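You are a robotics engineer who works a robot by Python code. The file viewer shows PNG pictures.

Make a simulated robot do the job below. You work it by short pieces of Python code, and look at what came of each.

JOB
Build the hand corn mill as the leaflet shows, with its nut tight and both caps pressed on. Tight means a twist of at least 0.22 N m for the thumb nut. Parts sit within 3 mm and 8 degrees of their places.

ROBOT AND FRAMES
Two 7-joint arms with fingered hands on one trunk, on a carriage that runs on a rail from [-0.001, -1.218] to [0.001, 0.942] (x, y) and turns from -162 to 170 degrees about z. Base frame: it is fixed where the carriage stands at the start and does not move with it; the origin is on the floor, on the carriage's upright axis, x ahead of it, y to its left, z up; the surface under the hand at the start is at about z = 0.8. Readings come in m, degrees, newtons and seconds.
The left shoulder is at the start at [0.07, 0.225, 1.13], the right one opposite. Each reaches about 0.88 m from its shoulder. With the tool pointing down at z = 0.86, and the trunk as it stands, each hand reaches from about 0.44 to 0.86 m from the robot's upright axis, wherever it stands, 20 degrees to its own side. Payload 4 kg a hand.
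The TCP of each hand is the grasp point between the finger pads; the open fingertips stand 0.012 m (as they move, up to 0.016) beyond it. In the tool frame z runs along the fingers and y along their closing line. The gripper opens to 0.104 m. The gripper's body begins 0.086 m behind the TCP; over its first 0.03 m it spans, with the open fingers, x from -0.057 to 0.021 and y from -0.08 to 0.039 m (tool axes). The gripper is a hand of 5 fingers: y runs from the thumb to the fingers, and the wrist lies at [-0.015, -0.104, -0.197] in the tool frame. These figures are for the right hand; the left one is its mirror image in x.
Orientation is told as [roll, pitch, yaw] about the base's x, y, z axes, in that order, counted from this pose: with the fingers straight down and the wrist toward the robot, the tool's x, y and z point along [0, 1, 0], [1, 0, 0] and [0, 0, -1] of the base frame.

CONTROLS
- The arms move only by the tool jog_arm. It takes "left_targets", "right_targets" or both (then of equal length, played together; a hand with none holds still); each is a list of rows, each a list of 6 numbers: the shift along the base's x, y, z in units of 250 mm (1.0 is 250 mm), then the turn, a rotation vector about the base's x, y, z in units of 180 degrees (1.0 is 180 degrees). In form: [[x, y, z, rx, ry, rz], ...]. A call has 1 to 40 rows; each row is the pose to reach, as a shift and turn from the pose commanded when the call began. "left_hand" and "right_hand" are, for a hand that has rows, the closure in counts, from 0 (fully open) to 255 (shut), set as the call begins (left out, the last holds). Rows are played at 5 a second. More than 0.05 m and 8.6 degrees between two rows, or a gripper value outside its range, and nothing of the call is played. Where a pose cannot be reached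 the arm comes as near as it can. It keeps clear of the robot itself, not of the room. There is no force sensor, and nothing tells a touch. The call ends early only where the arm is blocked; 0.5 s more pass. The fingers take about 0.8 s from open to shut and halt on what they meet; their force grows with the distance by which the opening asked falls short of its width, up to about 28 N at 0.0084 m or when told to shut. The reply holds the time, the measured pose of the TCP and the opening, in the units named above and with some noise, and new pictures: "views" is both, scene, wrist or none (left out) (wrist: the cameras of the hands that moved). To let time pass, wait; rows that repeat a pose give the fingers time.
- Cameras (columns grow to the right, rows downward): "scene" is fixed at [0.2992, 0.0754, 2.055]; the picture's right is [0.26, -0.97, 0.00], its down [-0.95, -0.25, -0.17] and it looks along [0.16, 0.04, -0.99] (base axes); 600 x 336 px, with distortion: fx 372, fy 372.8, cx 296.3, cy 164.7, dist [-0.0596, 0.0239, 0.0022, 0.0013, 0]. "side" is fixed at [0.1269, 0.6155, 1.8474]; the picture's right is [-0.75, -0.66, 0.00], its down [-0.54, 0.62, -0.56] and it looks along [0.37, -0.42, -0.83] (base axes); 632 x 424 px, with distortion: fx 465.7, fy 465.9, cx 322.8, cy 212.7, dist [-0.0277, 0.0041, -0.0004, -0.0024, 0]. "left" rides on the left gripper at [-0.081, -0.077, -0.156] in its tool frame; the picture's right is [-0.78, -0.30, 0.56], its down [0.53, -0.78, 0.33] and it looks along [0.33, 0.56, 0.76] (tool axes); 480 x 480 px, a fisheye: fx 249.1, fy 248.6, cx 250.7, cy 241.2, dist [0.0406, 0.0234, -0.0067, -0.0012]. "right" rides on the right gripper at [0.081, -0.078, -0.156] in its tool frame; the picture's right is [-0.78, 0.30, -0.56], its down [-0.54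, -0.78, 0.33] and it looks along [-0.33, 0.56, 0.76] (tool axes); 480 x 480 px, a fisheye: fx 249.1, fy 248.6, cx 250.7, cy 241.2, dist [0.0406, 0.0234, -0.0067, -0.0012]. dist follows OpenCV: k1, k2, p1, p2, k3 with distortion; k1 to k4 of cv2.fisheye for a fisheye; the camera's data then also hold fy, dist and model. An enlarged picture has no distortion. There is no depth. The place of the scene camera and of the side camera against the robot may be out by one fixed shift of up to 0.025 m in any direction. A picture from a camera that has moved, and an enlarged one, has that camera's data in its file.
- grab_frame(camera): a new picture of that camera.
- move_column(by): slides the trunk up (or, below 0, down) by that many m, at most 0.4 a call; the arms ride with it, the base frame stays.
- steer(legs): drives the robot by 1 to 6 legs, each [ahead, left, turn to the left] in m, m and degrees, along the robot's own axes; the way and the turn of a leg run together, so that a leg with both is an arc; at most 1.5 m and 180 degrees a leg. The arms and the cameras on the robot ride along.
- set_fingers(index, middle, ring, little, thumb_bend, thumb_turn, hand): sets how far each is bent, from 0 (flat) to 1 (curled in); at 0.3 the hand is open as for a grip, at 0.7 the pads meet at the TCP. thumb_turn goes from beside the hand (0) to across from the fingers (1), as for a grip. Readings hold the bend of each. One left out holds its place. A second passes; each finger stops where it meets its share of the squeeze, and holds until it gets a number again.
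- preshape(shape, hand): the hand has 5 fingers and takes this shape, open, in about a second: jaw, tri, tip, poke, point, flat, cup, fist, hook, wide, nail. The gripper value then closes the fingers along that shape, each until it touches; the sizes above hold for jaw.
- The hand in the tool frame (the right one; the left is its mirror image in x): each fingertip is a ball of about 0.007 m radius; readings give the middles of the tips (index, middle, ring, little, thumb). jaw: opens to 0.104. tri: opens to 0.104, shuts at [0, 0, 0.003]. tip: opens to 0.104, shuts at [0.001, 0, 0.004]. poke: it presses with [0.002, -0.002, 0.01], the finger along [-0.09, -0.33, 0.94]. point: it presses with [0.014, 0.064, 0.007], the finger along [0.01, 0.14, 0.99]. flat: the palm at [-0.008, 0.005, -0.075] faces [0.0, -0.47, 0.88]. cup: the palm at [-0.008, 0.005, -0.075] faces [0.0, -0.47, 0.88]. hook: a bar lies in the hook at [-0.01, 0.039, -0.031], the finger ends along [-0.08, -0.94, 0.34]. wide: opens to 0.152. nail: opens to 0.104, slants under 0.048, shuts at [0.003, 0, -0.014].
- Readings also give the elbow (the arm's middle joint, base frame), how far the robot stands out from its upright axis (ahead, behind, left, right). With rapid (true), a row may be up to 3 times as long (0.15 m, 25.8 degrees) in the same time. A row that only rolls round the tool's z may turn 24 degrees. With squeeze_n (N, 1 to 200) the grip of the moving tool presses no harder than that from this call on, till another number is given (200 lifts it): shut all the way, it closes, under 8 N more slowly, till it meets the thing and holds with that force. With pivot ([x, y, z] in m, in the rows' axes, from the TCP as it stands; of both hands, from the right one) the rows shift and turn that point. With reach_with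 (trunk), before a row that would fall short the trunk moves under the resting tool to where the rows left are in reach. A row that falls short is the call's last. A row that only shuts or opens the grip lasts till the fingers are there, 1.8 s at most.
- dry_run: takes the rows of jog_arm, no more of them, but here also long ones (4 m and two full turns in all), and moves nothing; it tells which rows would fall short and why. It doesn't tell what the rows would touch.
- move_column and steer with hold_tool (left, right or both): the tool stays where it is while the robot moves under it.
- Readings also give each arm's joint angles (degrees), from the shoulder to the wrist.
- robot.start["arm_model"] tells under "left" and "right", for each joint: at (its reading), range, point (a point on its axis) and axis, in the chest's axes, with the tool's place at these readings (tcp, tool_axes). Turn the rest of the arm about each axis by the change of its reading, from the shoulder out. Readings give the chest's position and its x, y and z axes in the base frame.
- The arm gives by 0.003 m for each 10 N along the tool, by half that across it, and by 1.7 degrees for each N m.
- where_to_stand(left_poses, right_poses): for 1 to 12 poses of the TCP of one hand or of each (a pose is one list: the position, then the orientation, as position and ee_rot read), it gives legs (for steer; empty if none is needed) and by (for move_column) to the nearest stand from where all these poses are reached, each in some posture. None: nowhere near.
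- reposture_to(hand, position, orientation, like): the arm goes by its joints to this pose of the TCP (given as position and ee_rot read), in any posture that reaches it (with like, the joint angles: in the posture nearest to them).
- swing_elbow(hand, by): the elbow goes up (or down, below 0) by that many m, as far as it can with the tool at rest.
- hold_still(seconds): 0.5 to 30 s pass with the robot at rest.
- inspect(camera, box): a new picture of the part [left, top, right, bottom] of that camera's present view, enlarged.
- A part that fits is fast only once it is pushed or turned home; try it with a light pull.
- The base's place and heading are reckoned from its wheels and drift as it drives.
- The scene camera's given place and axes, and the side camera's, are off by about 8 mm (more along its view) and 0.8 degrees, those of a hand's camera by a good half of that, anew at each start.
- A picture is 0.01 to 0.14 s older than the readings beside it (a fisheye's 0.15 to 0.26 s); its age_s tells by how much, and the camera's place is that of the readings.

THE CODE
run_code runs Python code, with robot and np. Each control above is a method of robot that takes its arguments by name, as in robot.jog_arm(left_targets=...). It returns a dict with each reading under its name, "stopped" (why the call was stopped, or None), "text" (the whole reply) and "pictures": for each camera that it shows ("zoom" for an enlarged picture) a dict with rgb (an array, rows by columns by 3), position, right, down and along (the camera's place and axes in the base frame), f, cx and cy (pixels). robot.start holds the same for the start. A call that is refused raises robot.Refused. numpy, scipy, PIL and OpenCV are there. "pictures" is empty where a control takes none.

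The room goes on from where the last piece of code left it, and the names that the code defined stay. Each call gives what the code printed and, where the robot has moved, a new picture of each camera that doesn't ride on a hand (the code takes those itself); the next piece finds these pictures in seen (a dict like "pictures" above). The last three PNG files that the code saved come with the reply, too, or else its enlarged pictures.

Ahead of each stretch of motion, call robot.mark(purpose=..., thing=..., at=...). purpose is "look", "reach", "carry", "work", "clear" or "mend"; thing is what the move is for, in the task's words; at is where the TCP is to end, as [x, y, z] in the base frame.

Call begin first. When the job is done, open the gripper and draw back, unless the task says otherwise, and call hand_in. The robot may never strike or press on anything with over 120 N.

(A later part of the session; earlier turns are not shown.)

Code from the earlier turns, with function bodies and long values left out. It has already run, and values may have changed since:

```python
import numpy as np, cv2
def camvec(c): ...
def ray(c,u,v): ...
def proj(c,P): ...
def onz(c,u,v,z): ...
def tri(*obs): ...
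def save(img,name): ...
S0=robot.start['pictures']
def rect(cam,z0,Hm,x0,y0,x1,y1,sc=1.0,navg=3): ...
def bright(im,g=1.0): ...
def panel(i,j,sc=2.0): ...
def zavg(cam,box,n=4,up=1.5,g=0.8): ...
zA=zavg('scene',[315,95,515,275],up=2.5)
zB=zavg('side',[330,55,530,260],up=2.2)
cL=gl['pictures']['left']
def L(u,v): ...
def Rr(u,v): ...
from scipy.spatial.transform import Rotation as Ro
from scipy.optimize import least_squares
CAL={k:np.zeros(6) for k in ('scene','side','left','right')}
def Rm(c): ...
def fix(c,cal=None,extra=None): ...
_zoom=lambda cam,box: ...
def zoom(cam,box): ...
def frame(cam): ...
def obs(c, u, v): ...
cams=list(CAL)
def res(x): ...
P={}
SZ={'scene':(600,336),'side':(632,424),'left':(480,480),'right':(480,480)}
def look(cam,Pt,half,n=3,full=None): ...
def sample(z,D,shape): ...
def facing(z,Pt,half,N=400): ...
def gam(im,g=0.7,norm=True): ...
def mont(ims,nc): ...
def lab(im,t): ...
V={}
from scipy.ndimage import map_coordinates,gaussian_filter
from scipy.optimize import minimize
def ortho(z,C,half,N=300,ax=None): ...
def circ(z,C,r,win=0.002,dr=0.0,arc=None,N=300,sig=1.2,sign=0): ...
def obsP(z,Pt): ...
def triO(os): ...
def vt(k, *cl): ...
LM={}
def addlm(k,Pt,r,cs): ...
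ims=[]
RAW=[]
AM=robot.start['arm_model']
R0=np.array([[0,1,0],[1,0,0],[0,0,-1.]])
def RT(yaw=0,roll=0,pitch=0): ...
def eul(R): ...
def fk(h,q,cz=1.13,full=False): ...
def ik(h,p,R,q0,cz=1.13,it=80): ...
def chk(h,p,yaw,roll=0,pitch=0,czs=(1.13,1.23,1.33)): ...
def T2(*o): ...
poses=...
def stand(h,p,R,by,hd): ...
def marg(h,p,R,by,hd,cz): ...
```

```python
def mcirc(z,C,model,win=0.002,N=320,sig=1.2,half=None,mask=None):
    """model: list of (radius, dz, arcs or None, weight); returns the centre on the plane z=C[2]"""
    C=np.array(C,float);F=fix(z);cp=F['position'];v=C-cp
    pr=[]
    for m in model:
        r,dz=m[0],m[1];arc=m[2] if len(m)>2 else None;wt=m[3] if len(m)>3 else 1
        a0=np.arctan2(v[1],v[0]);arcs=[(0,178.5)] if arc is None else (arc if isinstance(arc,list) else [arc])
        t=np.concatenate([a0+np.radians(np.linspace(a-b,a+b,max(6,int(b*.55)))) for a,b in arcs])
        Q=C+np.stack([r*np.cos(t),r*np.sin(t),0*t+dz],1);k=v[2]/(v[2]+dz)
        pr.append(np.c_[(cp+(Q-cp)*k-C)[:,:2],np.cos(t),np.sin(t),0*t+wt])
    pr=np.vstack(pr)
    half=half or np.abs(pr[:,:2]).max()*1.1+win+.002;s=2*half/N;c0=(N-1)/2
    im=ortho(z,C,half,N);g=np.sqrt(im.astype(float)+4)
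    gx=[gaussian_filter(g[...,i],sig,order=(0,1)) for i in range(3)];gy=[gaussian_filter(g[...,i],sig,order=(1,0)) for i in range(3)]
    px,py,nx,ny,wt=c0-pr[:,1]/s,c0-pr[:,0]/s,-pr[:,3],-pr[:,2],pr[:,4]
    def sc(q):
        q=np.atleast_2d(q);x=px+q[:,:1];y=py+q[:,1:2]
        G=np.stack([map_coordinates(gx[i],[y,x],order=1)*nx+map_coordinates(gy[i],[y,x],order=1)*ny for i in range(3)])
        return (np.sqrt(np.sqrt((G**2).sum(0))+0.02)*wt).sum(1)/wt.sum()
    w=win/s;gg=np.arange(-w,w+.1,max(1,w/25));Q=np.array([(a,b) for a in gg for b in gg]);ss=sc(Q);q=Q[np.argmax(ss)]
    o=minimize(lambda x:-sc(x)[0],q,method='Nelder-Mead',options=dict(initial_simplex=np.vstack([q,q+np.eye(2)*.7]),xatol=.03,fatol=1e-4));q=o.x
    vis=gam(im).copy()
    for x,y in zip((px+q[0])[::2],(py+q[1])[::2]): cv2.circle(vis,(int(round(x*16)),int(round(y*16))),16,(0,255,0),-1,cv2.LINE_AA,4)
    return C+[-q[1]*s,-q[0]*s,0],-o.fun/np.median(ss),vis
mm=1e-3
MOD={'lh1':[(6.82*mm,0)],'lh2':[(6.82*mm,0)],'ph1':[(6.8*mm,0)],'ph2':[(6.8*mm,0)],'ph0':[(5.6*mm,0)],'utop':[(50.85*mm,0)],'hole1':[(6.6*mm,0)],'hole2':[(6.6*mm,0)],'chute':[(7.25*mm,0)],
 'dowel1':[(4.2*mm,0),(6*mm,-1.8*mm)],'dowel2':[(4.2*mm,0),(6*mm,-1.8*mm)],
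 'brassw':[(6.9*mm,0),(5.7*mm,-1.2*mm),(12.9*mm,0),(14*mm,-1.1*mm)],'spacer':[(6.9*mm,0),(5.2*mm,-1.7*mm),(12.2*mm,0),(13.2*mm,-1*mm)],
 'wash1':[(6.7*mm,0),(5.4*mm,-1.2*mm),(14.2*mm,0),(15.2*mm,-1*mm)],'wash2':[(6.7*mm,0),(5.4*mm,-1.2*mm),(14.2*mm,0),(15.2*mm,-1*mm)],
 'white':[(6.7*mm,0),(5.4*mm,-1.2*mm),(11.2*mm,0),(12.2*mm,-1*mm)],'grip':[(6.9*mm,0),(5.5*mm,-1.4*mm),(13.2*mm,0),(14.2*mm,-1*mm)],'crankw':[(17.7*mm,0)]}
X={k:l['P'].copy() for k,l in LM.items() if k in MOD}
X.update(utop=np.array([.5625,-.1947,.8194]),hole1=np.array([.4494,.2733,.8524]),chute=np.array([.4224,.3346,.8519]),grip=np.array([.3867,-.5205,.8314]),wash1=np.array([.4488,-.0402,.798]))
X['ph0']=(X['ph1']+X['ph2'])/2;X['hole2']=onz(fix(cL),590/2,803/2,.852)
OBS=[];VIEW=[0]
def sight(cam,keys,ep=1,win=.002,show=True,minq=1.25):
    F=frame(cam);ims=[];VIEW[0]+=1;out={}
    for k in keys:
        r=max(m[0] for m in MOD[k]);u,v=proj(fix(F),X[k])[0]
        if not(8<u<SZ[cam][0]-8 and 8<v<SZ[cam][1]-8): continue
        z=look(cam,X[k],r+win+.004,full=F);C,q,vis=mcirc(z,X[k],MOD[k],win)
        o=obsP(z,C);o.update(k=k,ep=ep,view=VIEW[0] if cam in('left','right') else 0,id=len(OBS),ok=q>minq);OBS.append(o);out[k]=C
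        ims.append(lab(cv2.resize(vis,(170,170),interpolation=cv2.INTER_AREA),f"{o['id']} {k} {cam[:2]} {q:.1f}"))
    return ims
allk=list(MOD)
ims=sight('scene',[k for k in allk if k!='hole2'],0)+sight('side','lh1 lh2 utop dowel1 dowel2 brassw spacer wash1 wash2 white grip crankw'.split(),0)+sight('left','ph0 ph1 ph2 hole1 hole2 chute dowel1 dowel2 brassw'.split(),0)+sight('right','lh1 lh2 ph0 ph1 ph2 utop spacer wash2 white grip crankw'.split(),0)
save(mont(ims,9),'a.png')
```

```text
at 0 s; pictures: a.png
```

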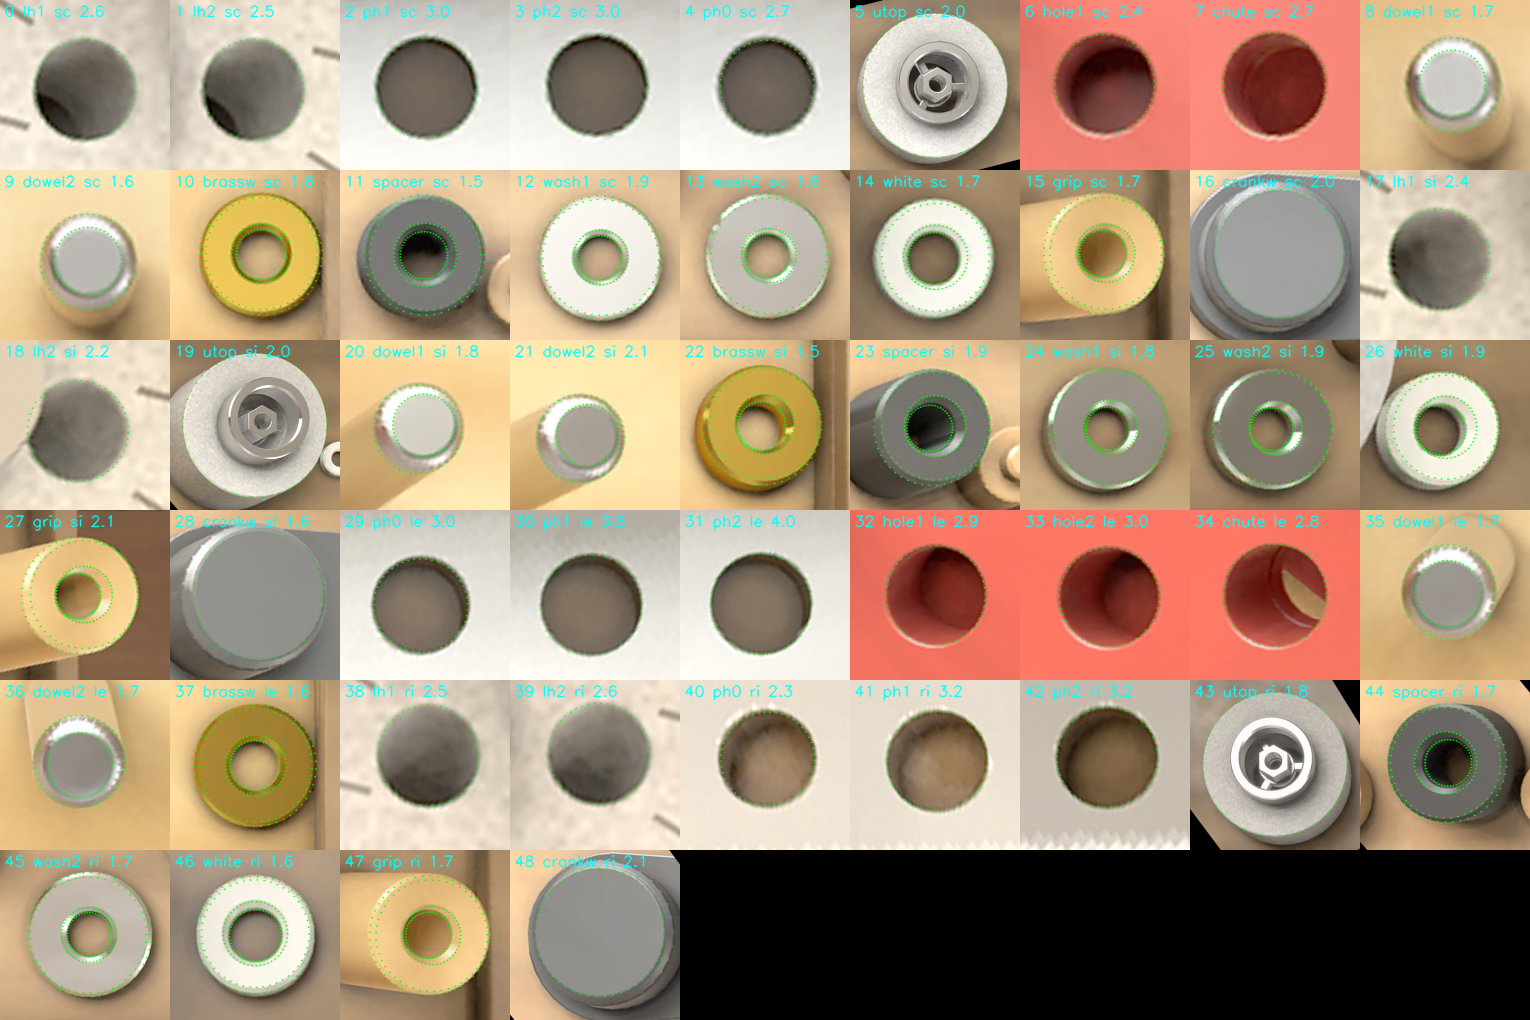

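```python
SAMEZ=[('ph0','ph1'),('ph1','ph2'),('lh1','lh2'),('hole1','hole2'),('hole1','chute'),('dowel1','dowel2'),('wash1','wash2')]
EPT=np.zeros(3);VP={}
def ba(sp=0.0004,sr=0.0008,verbose=True):
    global EPT
    O=[o for o in OBS if o['ok']];ks=sorted({o['k'] for o in O});vs=sorted({o['view'] for o in O if o['view']})
    ci=np.array([cams.index(o['name']) for o in O]);ki=np.array([ks.index(o['k']) for o in O]);vi=np.array([vs.index(o['view'])+1 if o['view'] else 0 for o in O])
    p=np.array([o['p'] for o in O]);R=np.array([o['R'] for o in O]);w=np.array([o['w'] for o in O]);e0=np.array([o['ep']==0 and o['view']>0 for o in O])
    two=any(o['ep']==1 and o['view'] for o in O)
    sg=np.array([(0.00006+0.00008*np.linalg.norm(X[o['k']]-o['p']))*o.get('s',1 if len(MOD.get(o['k'],[0]))==1 else 1.8) for o in O])
    def err(x):
        d=x[:24].reshape(4,6)[ci];E=x[24:27];vp=np.vstack([np.zeros(6),x[27:27+6*len(vs)].reshape(-1,6)])[vi];Xs=x[27+6*len(vs):].reshape(-1,3)
        pp=p+np.einsum('nij,nj->ni',R,d[:,:3])+vp[:,:3];ww=Ro.from_rotvec(vp[:,3:]).apply(np.einsum('nij,nj->ni',R,Ro.from_rotvec(d[:,3:]).apply(w)))
        Rz=Ro.from_rotvec([0,0,E[2]]);pp[e0]=Rz.apply(pp[e0])+[E[0],E[1],0];ww[e0]=Rz.apply(ww[e0])
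        v=Xs[ki]-pp;return v-ww*(v*ww).sum(1,keepdims=True),Xs
    def res(x):
        e,Xs=err(x);e=e/sg[:,None];n=np.linalg.norm(e,axis=1,keepdims=True);e=e/np.sqrt(np.sqrt(1+(n/2.5)**2))
        pri=x[:24]/np.r_[[.015]*3,[.014]*3,[.015]*3,[.014]*3,[.003]*3,[.005]*3,[.003]*3,[.005]*3]
        zz=[(Xs[ks.index(a),2]-Xs[ks.index(b),2])/.0001 for a,b in SAMEZ if a in ks and b in ks]
        return np.r_[e.ravel(),pri,x[24:27]/([.005,.005,.02] if two else [1e-5]*3),(x[27:27+6*len(vs)].reshape(-1,6)/np.r_[[sp]*3,[sr]*3]).ravel(),zz,((Xs-np.array([X[k] for k in ks]))/.05).ravel()]
    x0=np.r_[np.concatenate([CAL[c] for c in cams]),EPT,np.concatenate([VP.get(v,np.zeros(6)) for v in vs]),np.array([X[k] for k in ks]).ravel()]
    s=least_squares(res,x0,x_scale=1e-3);e,Xs=err(s.x);cov=np.sqrt(np.diag(np.linalg.inv(s.jac.T@s.jac)))
    for i,c in enumerate(cams): CAL[c]=s.x[6*i:6*i+6].copy()
    EPT=s.x[24:27].copy()
    for i,v in enumerate(vs): VP[v]=s.x[27+6*i:33+6*i].copy()
    for i,k in enumerate(ks): X[k]=Xs[i].copy()
    n=np.linalg.norm(e,axis=1)
    print('rms mm',round(1e3*np.sqrt((n**2).mean()),3),'bad',[(o['id'],o['k'],round(1e3*a,2)) for o,a,b in zip(O,n,sg) if a>3.5*b])
    for i,c in enumerate(cams): print(c,np.round(CAL[c][:3]*1e3,2),np.round(np.degrees(CAL[c][3:]),3),'+-',np.round(cov[6*i:6*i+3]*1e3,1))
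    if verbose:
        print('turn',EPT*[1e3,1e3,57.3])
        for v in vs[-8:]: print('view',v,np.round(VP[v][:3]*1e3,2),np.round(np.degrees(VP[v][3:]),3))
        print('; '.join(f"{k} {np.round(X[k]*1e3,1)}" for k in ks),'sd',np.round(cov[-3:]*1e3,2))
ba()
# motion helpers
ST={'last':robot.start}
CMD={h:[np.array(AM[h]['tcp'])+[0,0,1.13],RT()] for h in('left','right')}
def meas(h,r=None):
    r=r or ST['last'];return np.array(r[h+'_position']),Ro.from_euler('xyz',r[h+'_ee_rot'],degrees=True).as_matrix()@R0
def rep(r,hs=('left','right')):
    ST['last']=r
    if r['stopped']: print('STOPPED:',r['stopped'])
    for h in hs:
        p,R=meas(h,r);print(f"t={r['time']} {h} p",np.round(p*1e3,1),'rot',r[h+'_ee_rot'],'err',np.round((p-CMD[h][0])*1e3,1),np.round(np.degrees(Ro.from_matrix(R@CMD[h][1].T).as_rotvec()),1),'open',r[h+'_opening'],'q',np.round(r[h+'_joint angles']).astype(int),'el',np.round(r[h+'_elbow'],2))
print(robot.dry_run(left_targets=[[-.5,0,-.5,0,0,-.2]])['text'])
```

```text
rms mm 0.058 bad []
scene [ 5.41 -8.56  0.95] [ 0.186 -0.212  0.466] +- [4.1 4.3 6.3]
side [-6.41  8.34 14.92] [-0.075  0.01  -0.414] +- [4.8 4.6 7.1]
left [-0.35 -1.63  2.42] [ 0.072 -0.015 -0.24 ] +- [2.4 2.3 2.3]
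right [ 0.18  2.1  -3.11] [ 0.151 -0.279  0.118] +- [2.4 2.5 2.2]
turn [-0. -0.  0.]
view 3 [ 0.05  0.   -0.02] [-0.004 -0.004  0.004]
view 4 [-0.06 -0.    0.03] [ 0.008 -0.     0.002]
brassw [535.4  28.6 791.5]; chute [422.4 335.2 850.8]; crankw [ 456.6 -159.6  818.3]; dowel1 [455.7 144.  823.5]; dowel2 [392.7  76.2 823.5]; grip [ 386.6 -518.6  834.7]; hole1 [449.5 273.8 850.8]; hole2 [488.4 323.7 850.8]; lh1 [ 720.1 -359.1  816.1]; lh2 [ 720.2 -422.2  816.1]; ph0 [711.2 -74.9 796.6]; ph1 [711.1 -43.3 796.6]; ph2 [ 711.3 -106.5  796.6]; spacer [ 400.5 -126.1  808.3]; utop [ 561.9 -194.5  819.8]; wash1 [448.1 -41.3 798.3]; wash2 [ 368.3 -241.3  798.3]; white [ 547.8 -274.3  797.9] sd [2.76 2.78 4.48]
every row is in reach
left fingertips at the last pose, as now bent (base frame): [[0.514, 0.14, 1.017], [0.525, 0.153, 1.016], [0.536, 0.166, 1.02], [0.542, 0.18, 1.039], [0.423, 0.213, 1.018]]
at 0 s; pictures: scene, side
```

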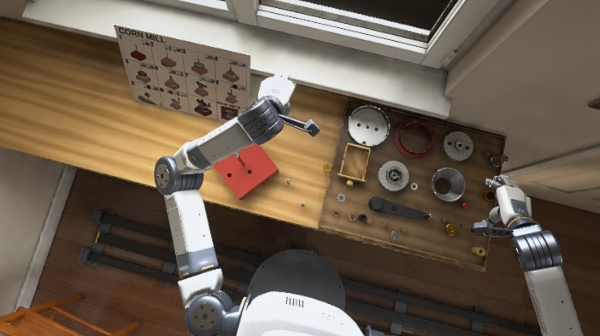

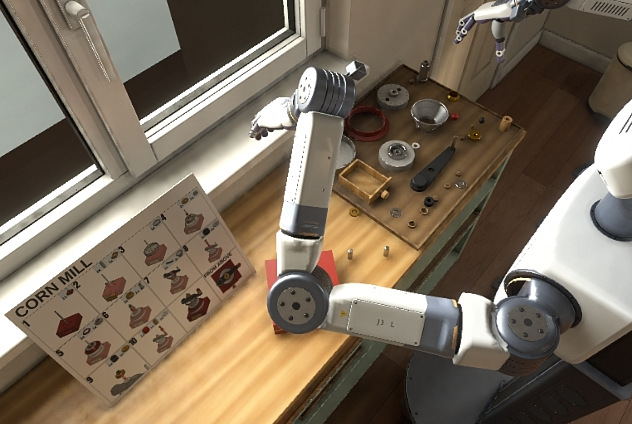

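```python
robot.mark(purpose='reach',thing='dowel pins',at=[0.393,0.076,0.815])
r=robot.move_column(by=0.08);rep(r)
r=robot.steer(legs=[[0,0,22]]);rep(r);print(r['text'])
```

```text
t=1.6 left p [ 597.1  178.4 1224.3] rot [0.1, 0.1, 0.0] err [ 1.4 -0.2 79.1] [ 0.1  0.1 -0. ] open 0.1035 q [  86   32  -46   96   56 -110   44] el [0.37 0.39 1.2 ]
t=1.6 right p [ 484.6 -373.8 1196.1] rot [0.0, 0.0, 0.0] err [-0.2 -0.1 79. ] [0. 0. 0.] open 0.1036 q [ -2 115  20 113 100 -62  34] el [ 0.09 -0.53  1.36]
t=3.3 left p [ 485.1  387.6 1225. ] rot [0.0, 0.0, 22.1] err [-110.6  209.    79.8] [ 0.   0.  22.1] open 0.1035 q [  86   32  -46   96   57 -110   44] el [0.19 0.51 1.2 ]
t=3.3 right p [ 589.1 -165.  1197.1] rot [0.0, 0.0, 22.2] err [104.3 208.7  80. ] [ 0.   0.  22.2] open 0.1036 q [ -2 115  20 113 100 -63  34] el [ 0.29 -0.46  1.36]
time: 3.3
left_position: [0.4851, 0.3876, 1.225]
left_ee_rot: [0.0, 0.0, 22.1]
left_opening: 0.1035
left_shape: jaw
left_bend: [0.3, 0.3, 0.3, 0.3, 0.3, 0.97]
left_fingertips: [[-0.0063, 0.0582, 0.0022], [0.0116, 0.0583, 0.0043], [0.0275, 0.0588, -0.0004], [0.043, 0.0579, -0.0186], [-0.0005, -0.0592, 0.0015]]
left_joint angles: [86.5, 32.2, -45.7, 95.7, 56.6, -109.6, 44.2]
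left_elbow: [0.1925, 0.506, 1.2044]
right_position: [0.5891, -0.165, 1.1971]
right_ee_rot: [0.0, 0.0, 22.2]
right_opening: 0.1036
right_shape: jaw
right_bend: [0.3, 0.3, 0.3, 0.3, 0.3, 0.97]
right_fingertips: [[0.0064, 0.0577, 0.0023], [-0.0107, 0.0585, 0.0044], [-0.0278, 0.0591, -0.0005], [-0.0432, 0.0564, -0.0187], [-0.0001, -0.0584, 0.002]]
right_joint angles: [-2.1, 115.1, 19.6, 113.4, 100.3, -62.6, 33.5]
right_elbow: [0.288, -0.4557, 1.359]
trunk travel left (down, up): [-0.705, 0.235]
robot x, y, heading: [-0.0041, -0.0023, 22.2]
stands out: [0.672, 0.659, 1.123, 1.38]
chest position: [0.001, -0.0012, 1.2094]
chest axes: [[0.9265, 0.3762, 0.0002], [-0.3762, 0.9265, 0.0008], [0.0002, -0.0008, 1.0]]
at 3 s; pictures: scene, side
```

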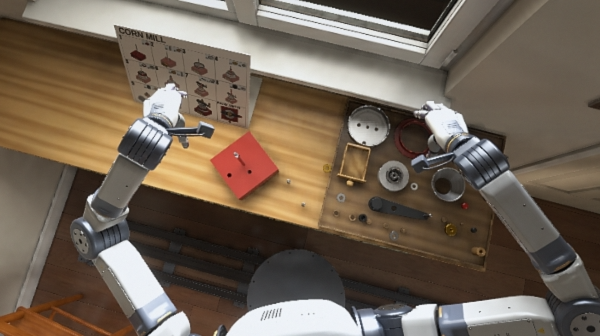

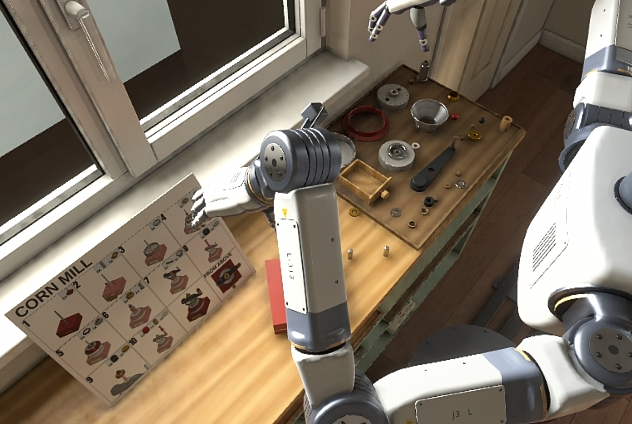

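```python
HD=22.15;CZ=1.21
CMD={'left':[np.array([.4848,.3885,1.2250]),RT(HD)],'right':[np.array([.5895,-.1640,1.1971]),RT(HD)]}
f1={h:frame(h) for h in('left','right')}
r=robot.preshape(shape='tip',hand='left');rep(r);print(r['left_fingertips'],r['left_bend'])
f2={h:frame(h) for h in('left','right')}
r=robot.preshape(shape='tip',hand='right');rep(r);print(r['right_fingertips'],r['right_bend'])
f3={h:frame(h) for h in('left','right')}
for h in f1:
    for f in(f1,f2,f3): print(h,f[h]['position'],f[h]['along'],f[h]['right'],f[h]['age_s'])
ims=sight('scene',['hole2'])+sight('side',['ph0','ph1','ph2'])+sight('left','ph0 ph1 ph2 hole1 hole2 chute dowel1 dowel2 brassw utop'.split(),win=.006)+sight('right','ph0 ph1 ph2 utop spacer wash1 white crankw brassw dowel1 dowel2 hole1 hole2 chute'.split(),win=.006)
save(mont(ims,9),'a.png')
save(np.hstack([f3['left']['rgb'],f3['right']['rgb']]),'b.png')
```

```text
t=4.2 left p [ 484.8  390.  1226.5] rot [0.0, 0.0, 22.2] err [0.  1.5 1.5] [0. 0. 0.] open 0.0984 q [  86   32  -46   96   56 -110   44] el [0.19 0.5  1.21]
t=4.2 right p [ 588.7 -163.6 1197.2] rot [0.0, 0.0, 22.3] err [-0.8  0.4  0.1] [0.  0.  0.1] open 0.1036 q [ -2 115  20 113 100 -63  34] el [ 0.29 -0.46  1.36]
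[[0.0003, 0.0583, 0.0021], [0.0092, -0.0034, -0.043], [0.025, -0.0066, -0.0502], [0.0364, -0.0096, -0.0553], [-0.0005, -0.0592, 0.0015]] [0.31, 0.9, 0.92, 0.92, 0.3, 0.97]
t=5.1 left p [ 484.9  389.9 1226.5] rot [0.0, 0.0, 22.2] err [0.1 1.4 1.5] [0. 0. 0.] open 0.0983 q [  86   32  -46   96   57 -110   44] el [0.19 0.5  1.21]
t=5.1 right p [ 588.7 -163.8 1197.2] rot [0.0, 0.0, 22.2] err [-0.8  0.2  0.1] [0. 0. 0.] open 0.0983 q [ -2 115  20 113 100 -63  34] el [ 0.29 -0.45  1.36]
[[0.0004, 0.0577, 0.0026], [-0.0093, -0.0042, -0.0439], [-0.0249, -0.0083, -0.0507], [-0.0371, -0.0089, -0.0559], [-0.0001, -0.0584, 0.002]] [0.31, 0.9, 0.92, 0.92, 0.3, 0.97]
left [0.4439 0.2841 1.3812] [ 0.3897  0.5184 -0.7612] [ 0.0177 -0.8305 -0.5567] 0.202
left [0.4439 0.2858 1.3801] [ 0.3892  0.5181 -0.7616] [ 0.0185 -0.8311 -0.5559] 0.198
left [0.4439 0.2857 1.3801] [ 0.3894  0.5179 -0.7617] [ 0.0182 -0.8312 -0.5558] 0.195
right [ 0.4873 -0.1176  1.3519] [ 0.6406 -0.1003 -0.7613] [ 0.5662 -0.608   0.5565] 0.177
right [ 0.4865 -0.1178  1.3515] [ 0.6414 -0.1003 -0.7606] [ 0.5663 -0.6069  0.5576] 0.173
right [ 0.4865 -0.1179  1.3514] [ 0.6414 -0.1006 -0.7605] [ 0.566  -0.6071  0.5577] 0.17
at 5 s; pictures: scene, side, a.png, b.png
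```

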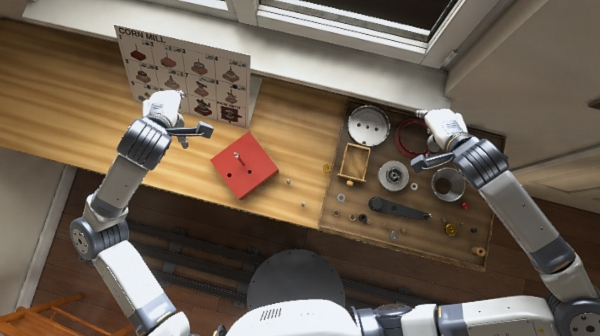

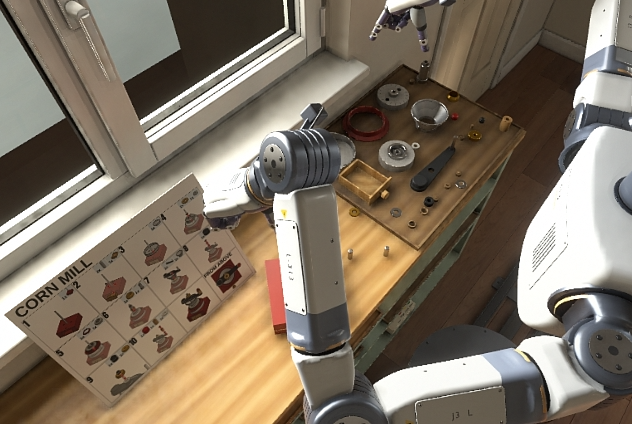

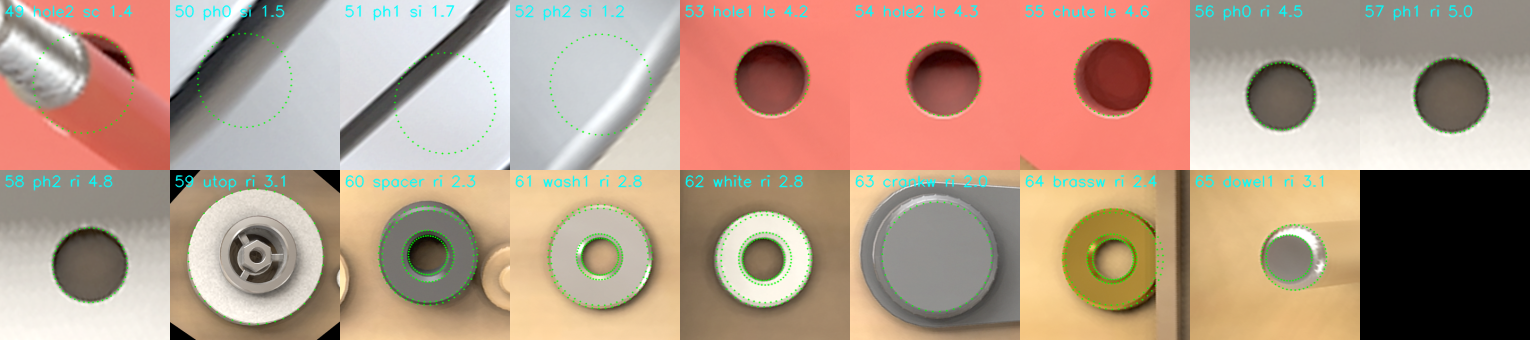

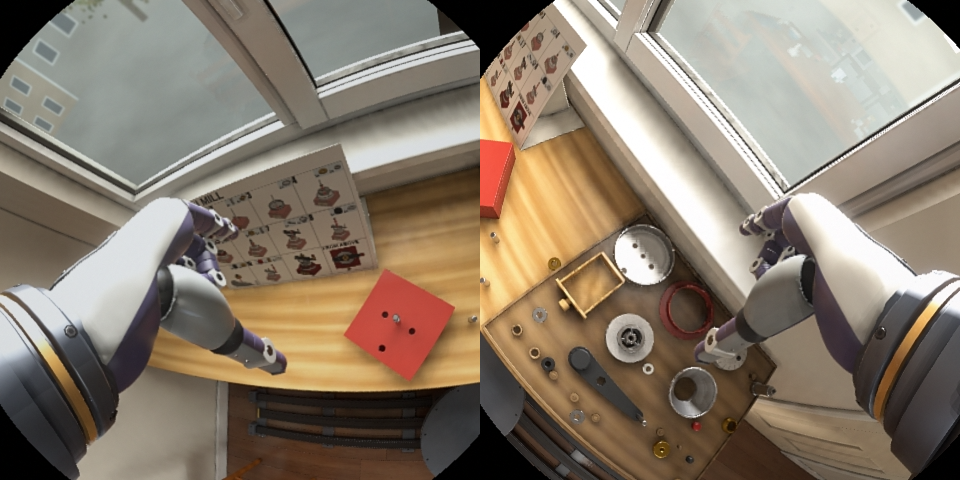

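```python
def drop(*ids):
    for i in ids: OBS[i]['ok']=False
drop(49,50,51,52);OBS[64]['s']=3
ba(sp=.0007)
from scipy.spatial.transform import Slerp
from scipy.ndimage import gaussian_filter1d
def path(p0,R0_,wps,v=0.04,w=7.0,blend=0.012,acc=0.014,vend=None):
    ps=[np.array(p0,float)];Rs=[R0_]
    for p,R in wps: ps.append(np.array(p,float));Rs.append(Rs[-1] if R is None else R)
    rv=[Ro.from_matrix(R@R0_.T).as_rotvec() for R in Rs];k=v/np.radians(w)
    Q=np.array([np.r_[p-ps[0],k*r_] for p,r_ in zip(ps,rv)])
    d=np.diff(Q,axis=0);seg=np.maximum(np.maximum(np.linalg.norm(d[:,:3],axis=1),np.linalg.norm(d[:,3:],axis=1)),1e-7);S=np.r_[0,np.cumsum(seg)]
    n=max(int(S[-1]/0.0005),4);s=np.linspace(0,S[-1],n);D=np.stack([np.interp(s,S,Q[:,i]) for i in range(6)],1)
    if len(wps)>1 and blend>0:
        E=np.vstack([2*D[0]-D[:0:-1],D,2*D[-1]-D[-2::-1]]);D=gaussian_filter1d(E,blend/(S[-1]/n),axis=0,mode='nearest')[n-1:2*n-1];D[-1]=Q[-1]
    v0=min(v,acc*.5);ve=min(v0,vend or v0)
    vel=np.minimum(v,np.minimum(np.sqrt(v0**2+2*acc*s),np.sqrt(ve**2+2*(acc if vend is None else acc*.4)*(S[-1]-s))))
    T=np.r_[0,np.cumsum(np.diff(s)/((vel[1:]+vel[:-1])/2))];return D,T,k
def rows_of(D,T,k,N):
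    t=np.linspace(0,T[-1],N+1)[1:];Y=np.stack([np.interp(t,T,D[:,i]) for i in range(6)],1)
    return np.c_[Y[:,:3]/0.25,Y[:,3:]/k/np.pi]
def mk(plan,**kw):
    pa={h:path(CMD[h][0],CMD[h][1],w,**kw) for h,w in plan.items()};N=max(1,max(int(np.ceil(a[1][-1])) for a in pa.values()))
    return {h:rows_of(*a,N) for h,a in pa.items()}
def play(rows,hands=None,hold=0,quiet=False,**kw):
    a={h+'_targets':np.vstack([x]+[x[-1:]]*hold).tolist() for h,x in rows.items()}
    for h,c in (hands or {}).items():
        if c is not None: a[h+'_hand']=int(c)
    r=robot.jog_arm(**a,**kw)
    for h,x in rows.items():
        CMD[h]=[CMD[h][0]+x[-1,:3]*.25,Ro.from_rotvec(x[-1,3:]*np.pi).as_matrix()@CMD[h][1]]
    if quiet and not r['stopped']: ST['last']=r
    else: rep(r,list(rows))
    if r['stopped']: print(r['text'][:600]);raise RuntimeError('stopped')
    return r
def dry(rows):
    t=robot.dry_run(**{h+'_targets':x.tolist() for h,x in rows.items()})['text'];ok=t.startswith('every row')
    if not ok: print(t)
    return ok
def go(h,*wps,hand=None,hold=0,squeeze=None,quiet=False,check=True,**kw):
    rows=mk({h:list(wps)},**kw)
    if check and not dry(rows): raise RuntimeError('out of reach')
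    return play(rows,{h:hand},hold,quiet,**({'squeeze_n':squeeze} if squeeze else {}))
up=lambda d:np.array([0,0,d])
robot.mark(purpose='reach',thing='dowel pin',at=[X['dowel1'][0],X['dowel1'][1],0.818])
go('right',([.47,.05,.98],RT(5,12)),hand=130)
ims=sight('right','ph0 ph1 ph2 utop spacer wash1 white crankw brassw dowel1 dowel2 hole1 hole2 chute'.split(),win=.005)
save(mont(ims,9),'a.png');ba(sp=.0007)
print(ST['last']['right_fingertips'],ST['last']['right_bend'])
```

```text
rms mm 0.064 bad []
scene [ 5.75 -8.87  9.98] [ 0.156 -0.135  0.489] +- [3.5 3.6 5.1]
side [-4.44  6.49 24.4 ] [-0.017  0.026 -0.381] +- [4.1 4.1 5.5]
left [ 1.01 -1.38  2.08] [ 0.069  0.123 -0.277] +- [2.3 2.3 2.3]
right [-0.35  0.38 -3.97] [ 0.119 -0.263  0.114] +- [2.3 2.3 2.2]
turn [ 0.249   0.6005 -0.0091]
view 3 [ 0.42 -0.26 -0.27] [-0.016 -0.014 -0.005]
view 4 [-0.41  0.28 -0.63] [0.015 0.007 0.018]
view 7 [-0.37  0.09  0.18] [0.004 0.014 0.008]
view 8 [ 0.33 -0.09  0.78] [-0.004 -0.009 -0.017]
brassw [534.6  27.3 796.2]; chute [423.  330.9 854.2]; crankw [ 456.5 -158.7  823.1]; dowel1 [455.8 141.5 827.7]; dowel2 [393.5  74.6 827.7]; grip [ 387.  -514.2  839.2]; hole1 [449.8 270.2 854.2]; hole2 [488.3 319.5 854.2]; lh1 [ 717.  -356.1  821.3]; lh2 [ 717.1 -418.5  821.3]; ph0 [708.3 -75.  801.8]; ph1 [708.2 -43.8 801.8]; ph2 [ 708.4 -106.3  801.8]; spacer [ 401.  -125.5  813.1]; utop [ 560.6 -193.3  824.8]; wash1 [448.1 -41.7 803.2]; wash2 [ 369.  -239.5  803.2]; white [ 546.6 -272.2  803. ] sd [2.87 3.42 3.95]
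t=8.0 right p [469.3  49.2 982.6] rot [11.9, -0.2, 5.1] err [-0.7 -0.8  2.6] [-0.1 -0.2  0.1] open 0.0504 q [-57 144  45 137  48 -64 133] el [ 0.45 -0.27  1.36]
rms mm 1.04 bad [(66, 'ph0', np.float64(5.59)), (67, 'ph1', np.float64(4.71)), (68, 'ph2', np.float64(5.12)), (69, 'utop', np.float64(0.45)), (73, 'crankw', np.float64(0.5))]
scene [ 7.58 -4.17 15.86] [ 0.485 -0.166  0.33 ] +- [3.  3.2 3.4]
side [-0.44  5.96 31.36] [ 0.139 -0.202 -0.404] +- [3.5 3.2 3.5]
left [ 2.85 -2.96  0.71] [ 0.012  0.025 -0.459] +- [2.  1.9 2.1]
right [-2.13  0.45 -4.72] [0.448 0.05  0.103] +- [1.9 2.2 2.1]
turn [ 2.0755  3.1129 -0.007 ]
view 3 [ 0.17 -0.44 -0.15] [-0.017 -0.005 -0.002]
view 4 [-0.13  0.5  -0.76] [-0.021  0.065  0.008]
view 7 [-0.16  0.21  0.09] [0.008 0.005 0.01 ]
view 8 [ 0.72 -0.24  0.47] [0.003 0.017 0.026]
view 9 [-0.64  0.    0.43] [ 0.023 -0.08  -0.048]
brassw [536.7  27.4 801.2]; chute [424.9 328.3 858.2]; crankw [ 459.7 -157.2  827.5]; dowel1 [458.2 140.5 831.8]; dowel2 [396.5  73.9 831.8]; grip [ 391.4 -508.9  844. ]; hole1 [451.6 268.1 858.2]; hole2 [489.8 317.2 858.3]; lh1 [ 718.4 -352.2  826.7]; lh2 [ 718.7 -414.2  826.7]; ph0 [709.6 -73.6 806.2]; ph1 [709.4 -42.5 806.2]; ph2 [ 709.7 -104.6  806.2]; spacer [ 404.6 -124.5  817.3]; utop [ 562.6 -191.2  830.1]; wash1 [451.1 -41.3 807.6]; wash2 [ 373.3 -237.4  807.6]; white [ 549.2 -269.3  808. ] sd [2.41 2.91 3.13]
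[[-0.0001, 0.0321, 0.0046], [-0.0089, -0.0043, -0.0469], [-0.0253, -0.007, -0.0563], [-0.0368, -0.0081, -0.0615], [0.0004, -0.0328, 0.0031]] [0.5, 0.93, 0.95, 0.96, 0.5, 1.0]
at 8 s; pictures: scene, side, a.png
```

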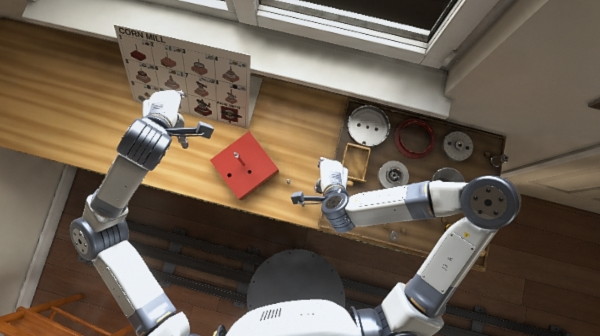

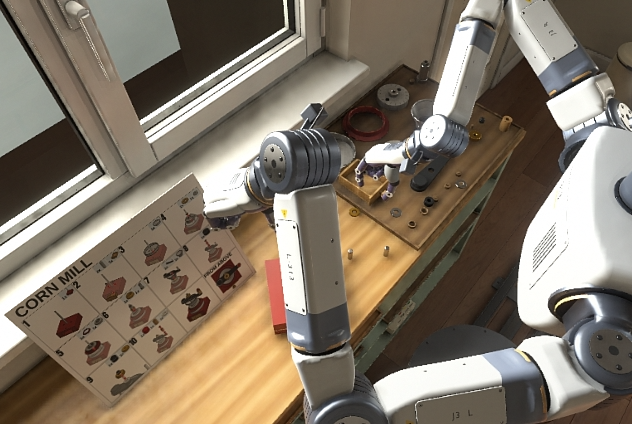

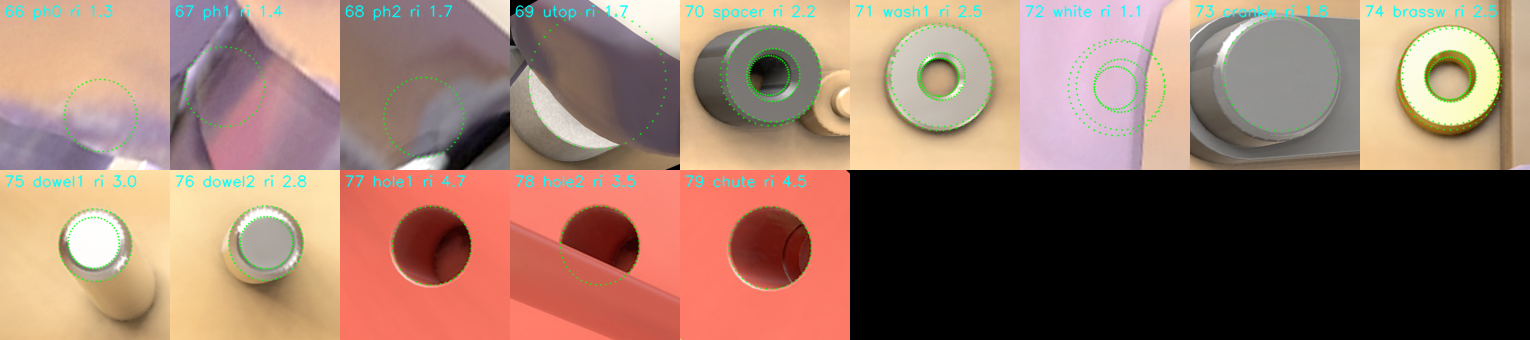

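```python
drop(66,67,68,69,72);ba(sp=.0007)
p,R=CMD['right']
c=p+R@[0,0,-.05]
vs_=[facing(look(cam,c,.11),c,.11,600) for cam in('side','scene')]
for v_ in vs_:
    im=gam(v_['rgb'],.9).copy()
    for q in ST['last']['right_fingertips']+[[0,0,0]]:
        u,v=proj(v_,p+R@q)[0];cv2.circle(im,(int(u),int(v)),int(.007*600/.22),(0,255,0),1)
    v_['vis']=im
save(np.hstack([v_['vis'] for v_ in vs_]+[cv2.resize(frame('right')['rgb'],(600,600))]),'a.png')
```

```text
rms mm 0.093 bad [(73, 'crankw', np.float64(0.44))]
scene [ 6.3  -5.23 14.72] [ 0.37  -0.104  0.479] +- [3.  3.1 3.4]
side [-2.45  6.47 30.06] [ 0.101 -0.05  -0.336] +- [3.5 3.2 3.5]
left [ 2.41 -2.2   1.14] [ 0.129  0.128 -0.307] +- [2.  1.9 2.1]
right [-1.67  0.8  -4.63] [ 0.218 -0.073  0.207] +- [1.9 2.2 2.1]
turn [0.9337 1.4166 0.0351]
view 3 [ 0.4  -0.28 -0.19] [-0.013 -0.015 -0.01 ]
view 4 [-0.38  0.3  -0.51] [0.022 0.014 0.023]
view 7 [-0.34  0.    0.11] [0.    0.013 0.013]
view 8 [ 0.6  -0.22  0.6 ] [-0.014 -0.014  0.044]
view 9 [-0.31  0.21  0.08] [ 0.002  0.003 -0.068]
brassw [535.3  26.7 799.2]; chute [424.2 328.6 856.8]; crankw [ 457.7 -157.9  826. ]; dowel1 [456.9 140.4 830.4]; dowel2 [394.9  73.8 830.5]; grip [ 388.5 -510.8  842.4]; hole1 [450.8 268.2 856.9]; hole2 [489.1 317.2 856.9]; lh1 [ 716.5 -354.2  824.9]; lh2 [ 716.6 -416.2  824.9]; ph0 [708.  -74.9 805.3]; ph1 [707.9 -43.8 805.3]; ph2 [ 708.1 -105.9  805.3]; spacer [ 402.5 -125.   816. ]; utop [ 561.  -192.3  828. ]; wash1 [449.3 -41.7 806.2]; wash2 [ 370.8 -238.2  806.2]; white [ 547.2 -270.7  806.4] sd [2.43 2.9  3.13]
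at 8 s; pictures: a.png
```

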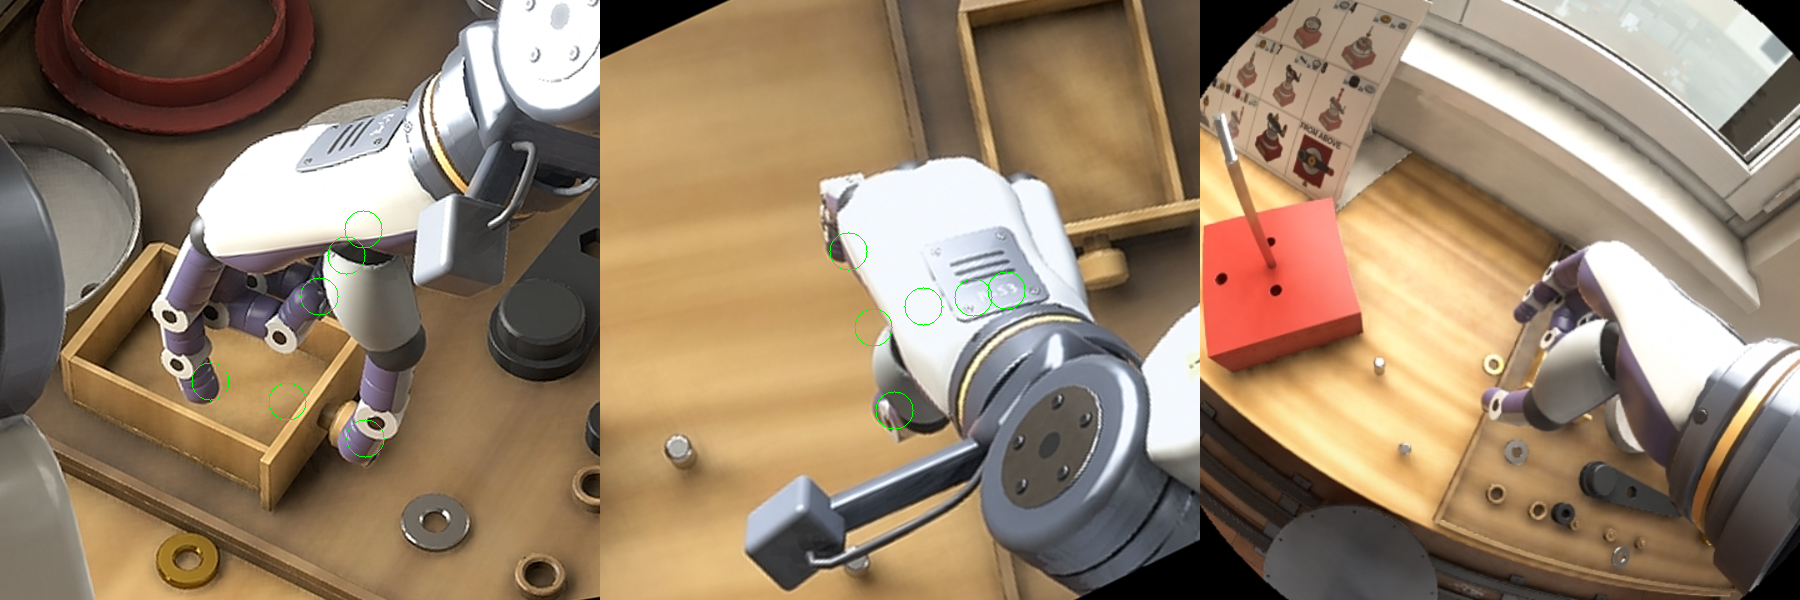

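```python
MOUNT={}
def toolcam(h,c,R,p): return R.T@(np.array(c['position'])-p),R.T@Rm(c)
for h,lst in (('right',[(S0['right'],RT(0),[.4848,-.3737,1.1171]),(f1['right'],RT(22.2),[.5889,-.1643,1.1971]),(f3['right'],RT(22.2),[.5889,-.1643,1.1971]),(frame('right'),meas('right')[1],meas('right')[0])]),('left',[(S0['left'],RT(0),[.5957,.1786,1.1452]),(f1['left'],RT(22.2),[.4849,.3888,1.2253]),(f3['left'],RT(22.2),[.4849,.3888,1.2253])])):
    tt=[toolcam(h,c,R,np.array(p)) for c,R,p in lst];print(h,[np.round(t[0]*1e3,1) for t in tt]);print(np.mean([t[1] for t in tt],0).T)
ft=ST['last']['right_fingertips'];p,R=meas('right')
ims=[];TV={}
for i in(0,4):
    for cam in('right','side','scene'):
        c=p+R@ft[i];v_=facing(look(cam,c,.022),c,.022,440);TV[i,cam]=v_
        im=gam(v_['rgb'],.8).copy();cv2.circle(im,(220,220),70,(0,255,0),1);ims.append(im)
save(mont(ims,3),'a.png')
```

```text
right [array([  80.3,  -77.5, -155.3]), array([  81.6,  -76.4, -154.8]), array([  81.7,  -77.3, -154.3]), array([  80.8,  -77.8, -154.7])]
[[-0.7758  0.2963 -0.557 ]
 [-0.535  -0.777   0.3319]
 [-0.3345  0.5555  0.7613]]
left [array([ -82.1,  -77.7, -155.2]), array([ -81.4,  -77.5, -155.9]), array([ -80. ,  -76.9, -154.8])]
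[[-0.776  -0.297   0.5565]
 [ 0.5355 -0.7764  0.3323]
 [ 0.3334  0.5559  0.7615]]
at 8 s; pictures: a.png
```

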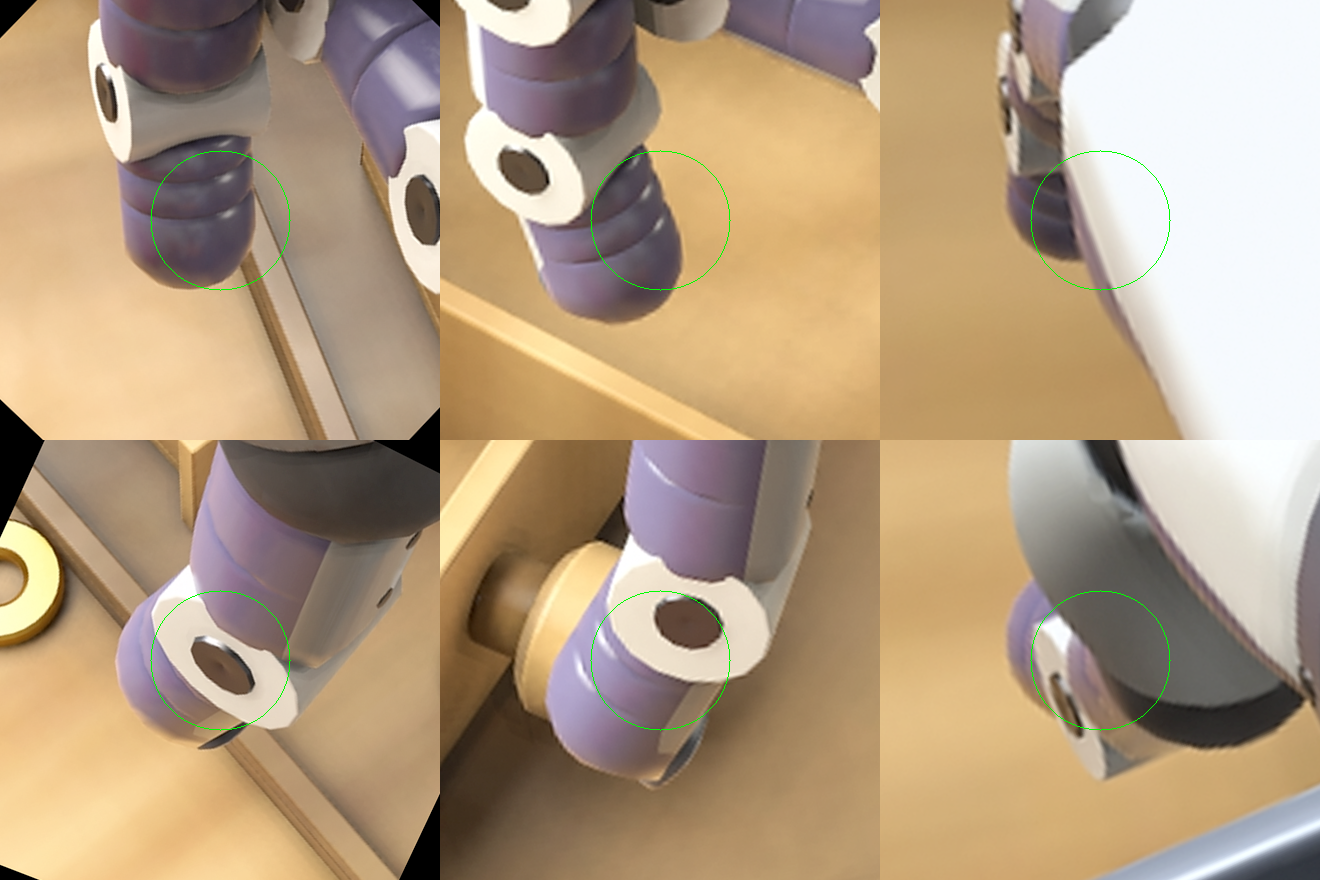

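```python
MR={'right':np.array([[-0.7759,0.2965,-0.5568],[-0.5352,-0.7768,0.3320],[-0.3340,0.5556,0.7614]]).T}
u_,s_,v_=np.linalg.svd(MR['right']);MR['right']=u_@v_
MR['left']=np.diag([-1,1,1])@MR['right']@np.diag([-1,1,1])
MP={'right':np.array([.0811,-.0776,-.1555]),'left':np.array([-.0811,-.0776,-.1555])}
def tool_of(c):
    R=Rm(c)@MR[c['name']].T;return np.array(c['position'])-R@MP[c['name']],R
TL=[]
def addtip(h,view,key,ftip,clicks,sig=.0008):
    c=frame(h);p,R=tool_of(c);X[key]=p+R@ftip;TL.append((key,view,X[key].copy(),np.array(c['position']),sig))
    for v_,u,v in clicks:
        pp,w=ray(v_,u,v);Q=pp+w*np.linalg.norm(X[key]-pp)
        z=v_['src'];uu,vv=proj(dict(fix(z,v_['cal']) if 'cal' in v_ else fix(z)),Q)[0];o=obs(z,uu,vv)
        o.update(k=key,ep=1,view=view if z['name']==h else 0,id=len(OBS),ok=True,s=.0005/(0.00006+0.00008*np.linalg.norm(X[key]-pp)));OBS.append(o)
import inspect as _i
def ba(sp=0.0007,sr=0.0008,verbose=True):
    global EPT
    O=[o for o in OBS if o['ok']];ks=sorted({o['k'] for o in O});vs=sorted({o['view'] for o in O if o['view']})
    ci=np.array([cams.index(o['name']) for o in O]);ki=np.array([ks.index(o['k']) for o in O]);vi=np.array([vs.index(o['view'])+1 if o['view'] else 0 for o in O])
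    p=np.array([o['p'] for o in O]);R=np.array([o['R'] for o in O]);w=np.array([o['w'] for o in O]);e0=np.array([o['ep']==0 and o['view']>0 for o in O])
    sg=np.array([(0.00006+0.00008*np.linalg.norm(X[o['k']]-o['p']))*o.get('s',1 if len(MOD.get(o['k'],[0]))==1 else 1.8) for o in O])
    def err(x):
        d=x[:24].reshape(4,6)[ci];E=x[24:27];vp=np.vstack([np.zeros(6),x[27:27+6*len(vs)].reshape(-1,6)])[vi];Xs=x[27+6*len(vs):].reshape(-1,3)
        pp=p+np.einsum('nij,nj->ni',R,d[:,:3])+vp[:,:3];ww=Ro.from_rotvec(vp[:,3:]).apply(np.einsum('nij,nj->ni',R,Ro.from_rotvec(d[:,3:]).apply(w)))
        Rz=Ro.from_rotvec([0,0,E[2]]);pp[e0]=Rz.apply(pp[e0])+[E[0],E[1],0];ww[e0]=Rz.apply(ww[e0])
        v=Xs[ki]-pp;return v-ww*(v*ww).sum(1,keepdims=True),Xs
    def tl(x,Xs):
        out=[]
        for k,v,Q,cp,s in TL:
            d=x[27+6*vs.index(v):][:6];out.append((Xs[ks.index(k)]-(Q+d[:3]+np.cross(d[3:],Q-cp)))/s)
        return np.array(out).ravel()
    def res(x):
        e,Xs=err(x);e=e/sg[:,None];n=np.linalg.norm(e,axis=1,keepdims=True);e=e/np.sqrt(np.sqrt(1+(n/2.5)**2))
        pri=x[:24]/np.r_[[.015]*3,[.014]*3,[.015]*3,[.014]*3,[.003]*3,[.005]*3,[.003]*3,[.005]*3]
        zz=[(Xs[ks.index(a),2]-Xs[ks.index(b),2])/.0001 for a,b in SAMEZ if a in ks and b in ks]
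        return np.r_[e.ravel(),pri,x[24:27]/[.005,.005,.02],(x[27:27+6*len(vs)].reshape(-1,6)/np.r_[[sp]*3,[sr]*3]).ravel(),zz,((Xs-np.array([X[k] for k in ks]))/.2).ravel(),tl(x,Xs)]
    x0=np.r_[np.concatenate([CAL[c] for c in cams]),EPT,np.concatenate([VP.get(v,np.zeros(6)) for v in vs]),np.array([X[k] for k in ks]).ravel()]
    s=least_squares(res,x0,x_scale=1e-3);e,Xs=err(s.x);cov=np.sqrt(np.diag(np.linalg.inv(s.jac.T@s.jac)))
    for i,c in enumerate(cams): CAL[c]=s.x[6*i:6*i+6].copy()
    EPT=s.x[24:27].copy()
    for i,v in enumerate(vs): VP[v]=s.x[27+6*i:33+6*i].copy()
    for i,k in enumerate(ks): X[k]=Xs[i].copy()
    n=np.linalg.norm(e,axis=1)
    print('rms mm',round(1e3*np.sqrt((n**2).mean()),3),'bad',[(o['id'],o['k'],float(round(1e3*a,2))) for o,a,b in zip(O,n,sg) if a>3.5*b])
    for i,c in enumerate(cams): print(c,np.round(CAL[c][:3]*1e3,2),np.round(np.degrees(CAL[c][3:]),3),'+-',np.round(cov[6*i:6*i+3]*1e3,1))
    if verbose:
        print('turn',EPT*[1e3,1e3,57.3],'tips',np.round(tl(s.x,Xs),1))
        for v in vs[-5:]: print('view',v,np.round(VP[v][:3]*1e3,2),np.round(np.degrees(VP[v][3:]),3))
        print('; '.join(f"{k} {np.round(X[k]*1e3,1)}" for k in ks if not k.startswith('tip')),'sd',np.round(cov[-3:]*1e3,2))
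addtip('right',9,'tipI9',np.array(ft[0]),[(TV[0,'right'],188,224),(TV[0,'side'],171,253),(TV[0,'scene'],194,196)])
addtip('right',9,'tipT9',np.array(ft[4]),[(TV[4,'right'],192,223),(TV[4,'side'],184,262),(TV[4,'scene'],200,205)])
ba()
```

```text
rms mm 0.134 bad [(73, 'crankw', 0.47)]
scene [ 6.62 -3.57 11.83] [ 0.312 -0.071  0.533] +- [2.3 2.6 2.8]
side [ 2.22  3.51 26.82] [ 0.055 -0.09  -0.25 ] +- [2.9 2.5 3.2]
left [ 1.59 -1.47 -2.9 ] [ 0.113  0.248 -0.266] +- [1.6 1.4 1.4]
right [-0.27  2.21 -9.28] [ 0.142 -0.061  0.228] +- [0.7 0.8 1.1]
turn [0.934  0.4244 0.0438] tips [ 0.8  0.5 -0.  -0.2 -0.1 -0.5]
view 3 [ 0.38 -0.37  0.02] [-0.018 -0.017 -0.01 ]
view 4 [-0.36  0.38 -0.53] [0.026 0.013 0.024]
view 7 [-0.48  0.03  0.07] [0.001 0.018 0.012]
view 8 [ 0.44 -0.04  0.36] [-0.006 -0.002  0.05 ]
view 9 [-0.01  0.04  0.14] [-0.01  -0.006 -0.075]
brassw [531.8  24.9 803.6]; chute [421.3 326.5 860.9]; crankw [ 454.2 -159.4  830.3]; dowel1 [453.8 138.4 834.8]; dowel2 [391.7  72.  834.9]; grip [ 384.7 -512.2  846. ]; hole1 [447.8 266.1 860.9]; hole2 [486.1 315.  860.9]; lh1 [ 712.5 -355.6  829.1]; lh2 [ 712.5 -417.6  829.2]; ph0 [704.2 -76.7 809.5]; ph1 [704.1 -45.7 809.6]; ph2 [ 704.3 -107.7  809.6]; spacer [ 399.1 -126.5  820.4]; utop [ 557.3 -193.9  832.4]; wash1 [445.9 -43.3 810.5]; wash2 [ 367.3 -239.5  810.5]; white [ 543.5 -272.1  810.7] sd [1.2  1.2  1.63]
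at 8 s; pictures: none, as the robot has not moved
```

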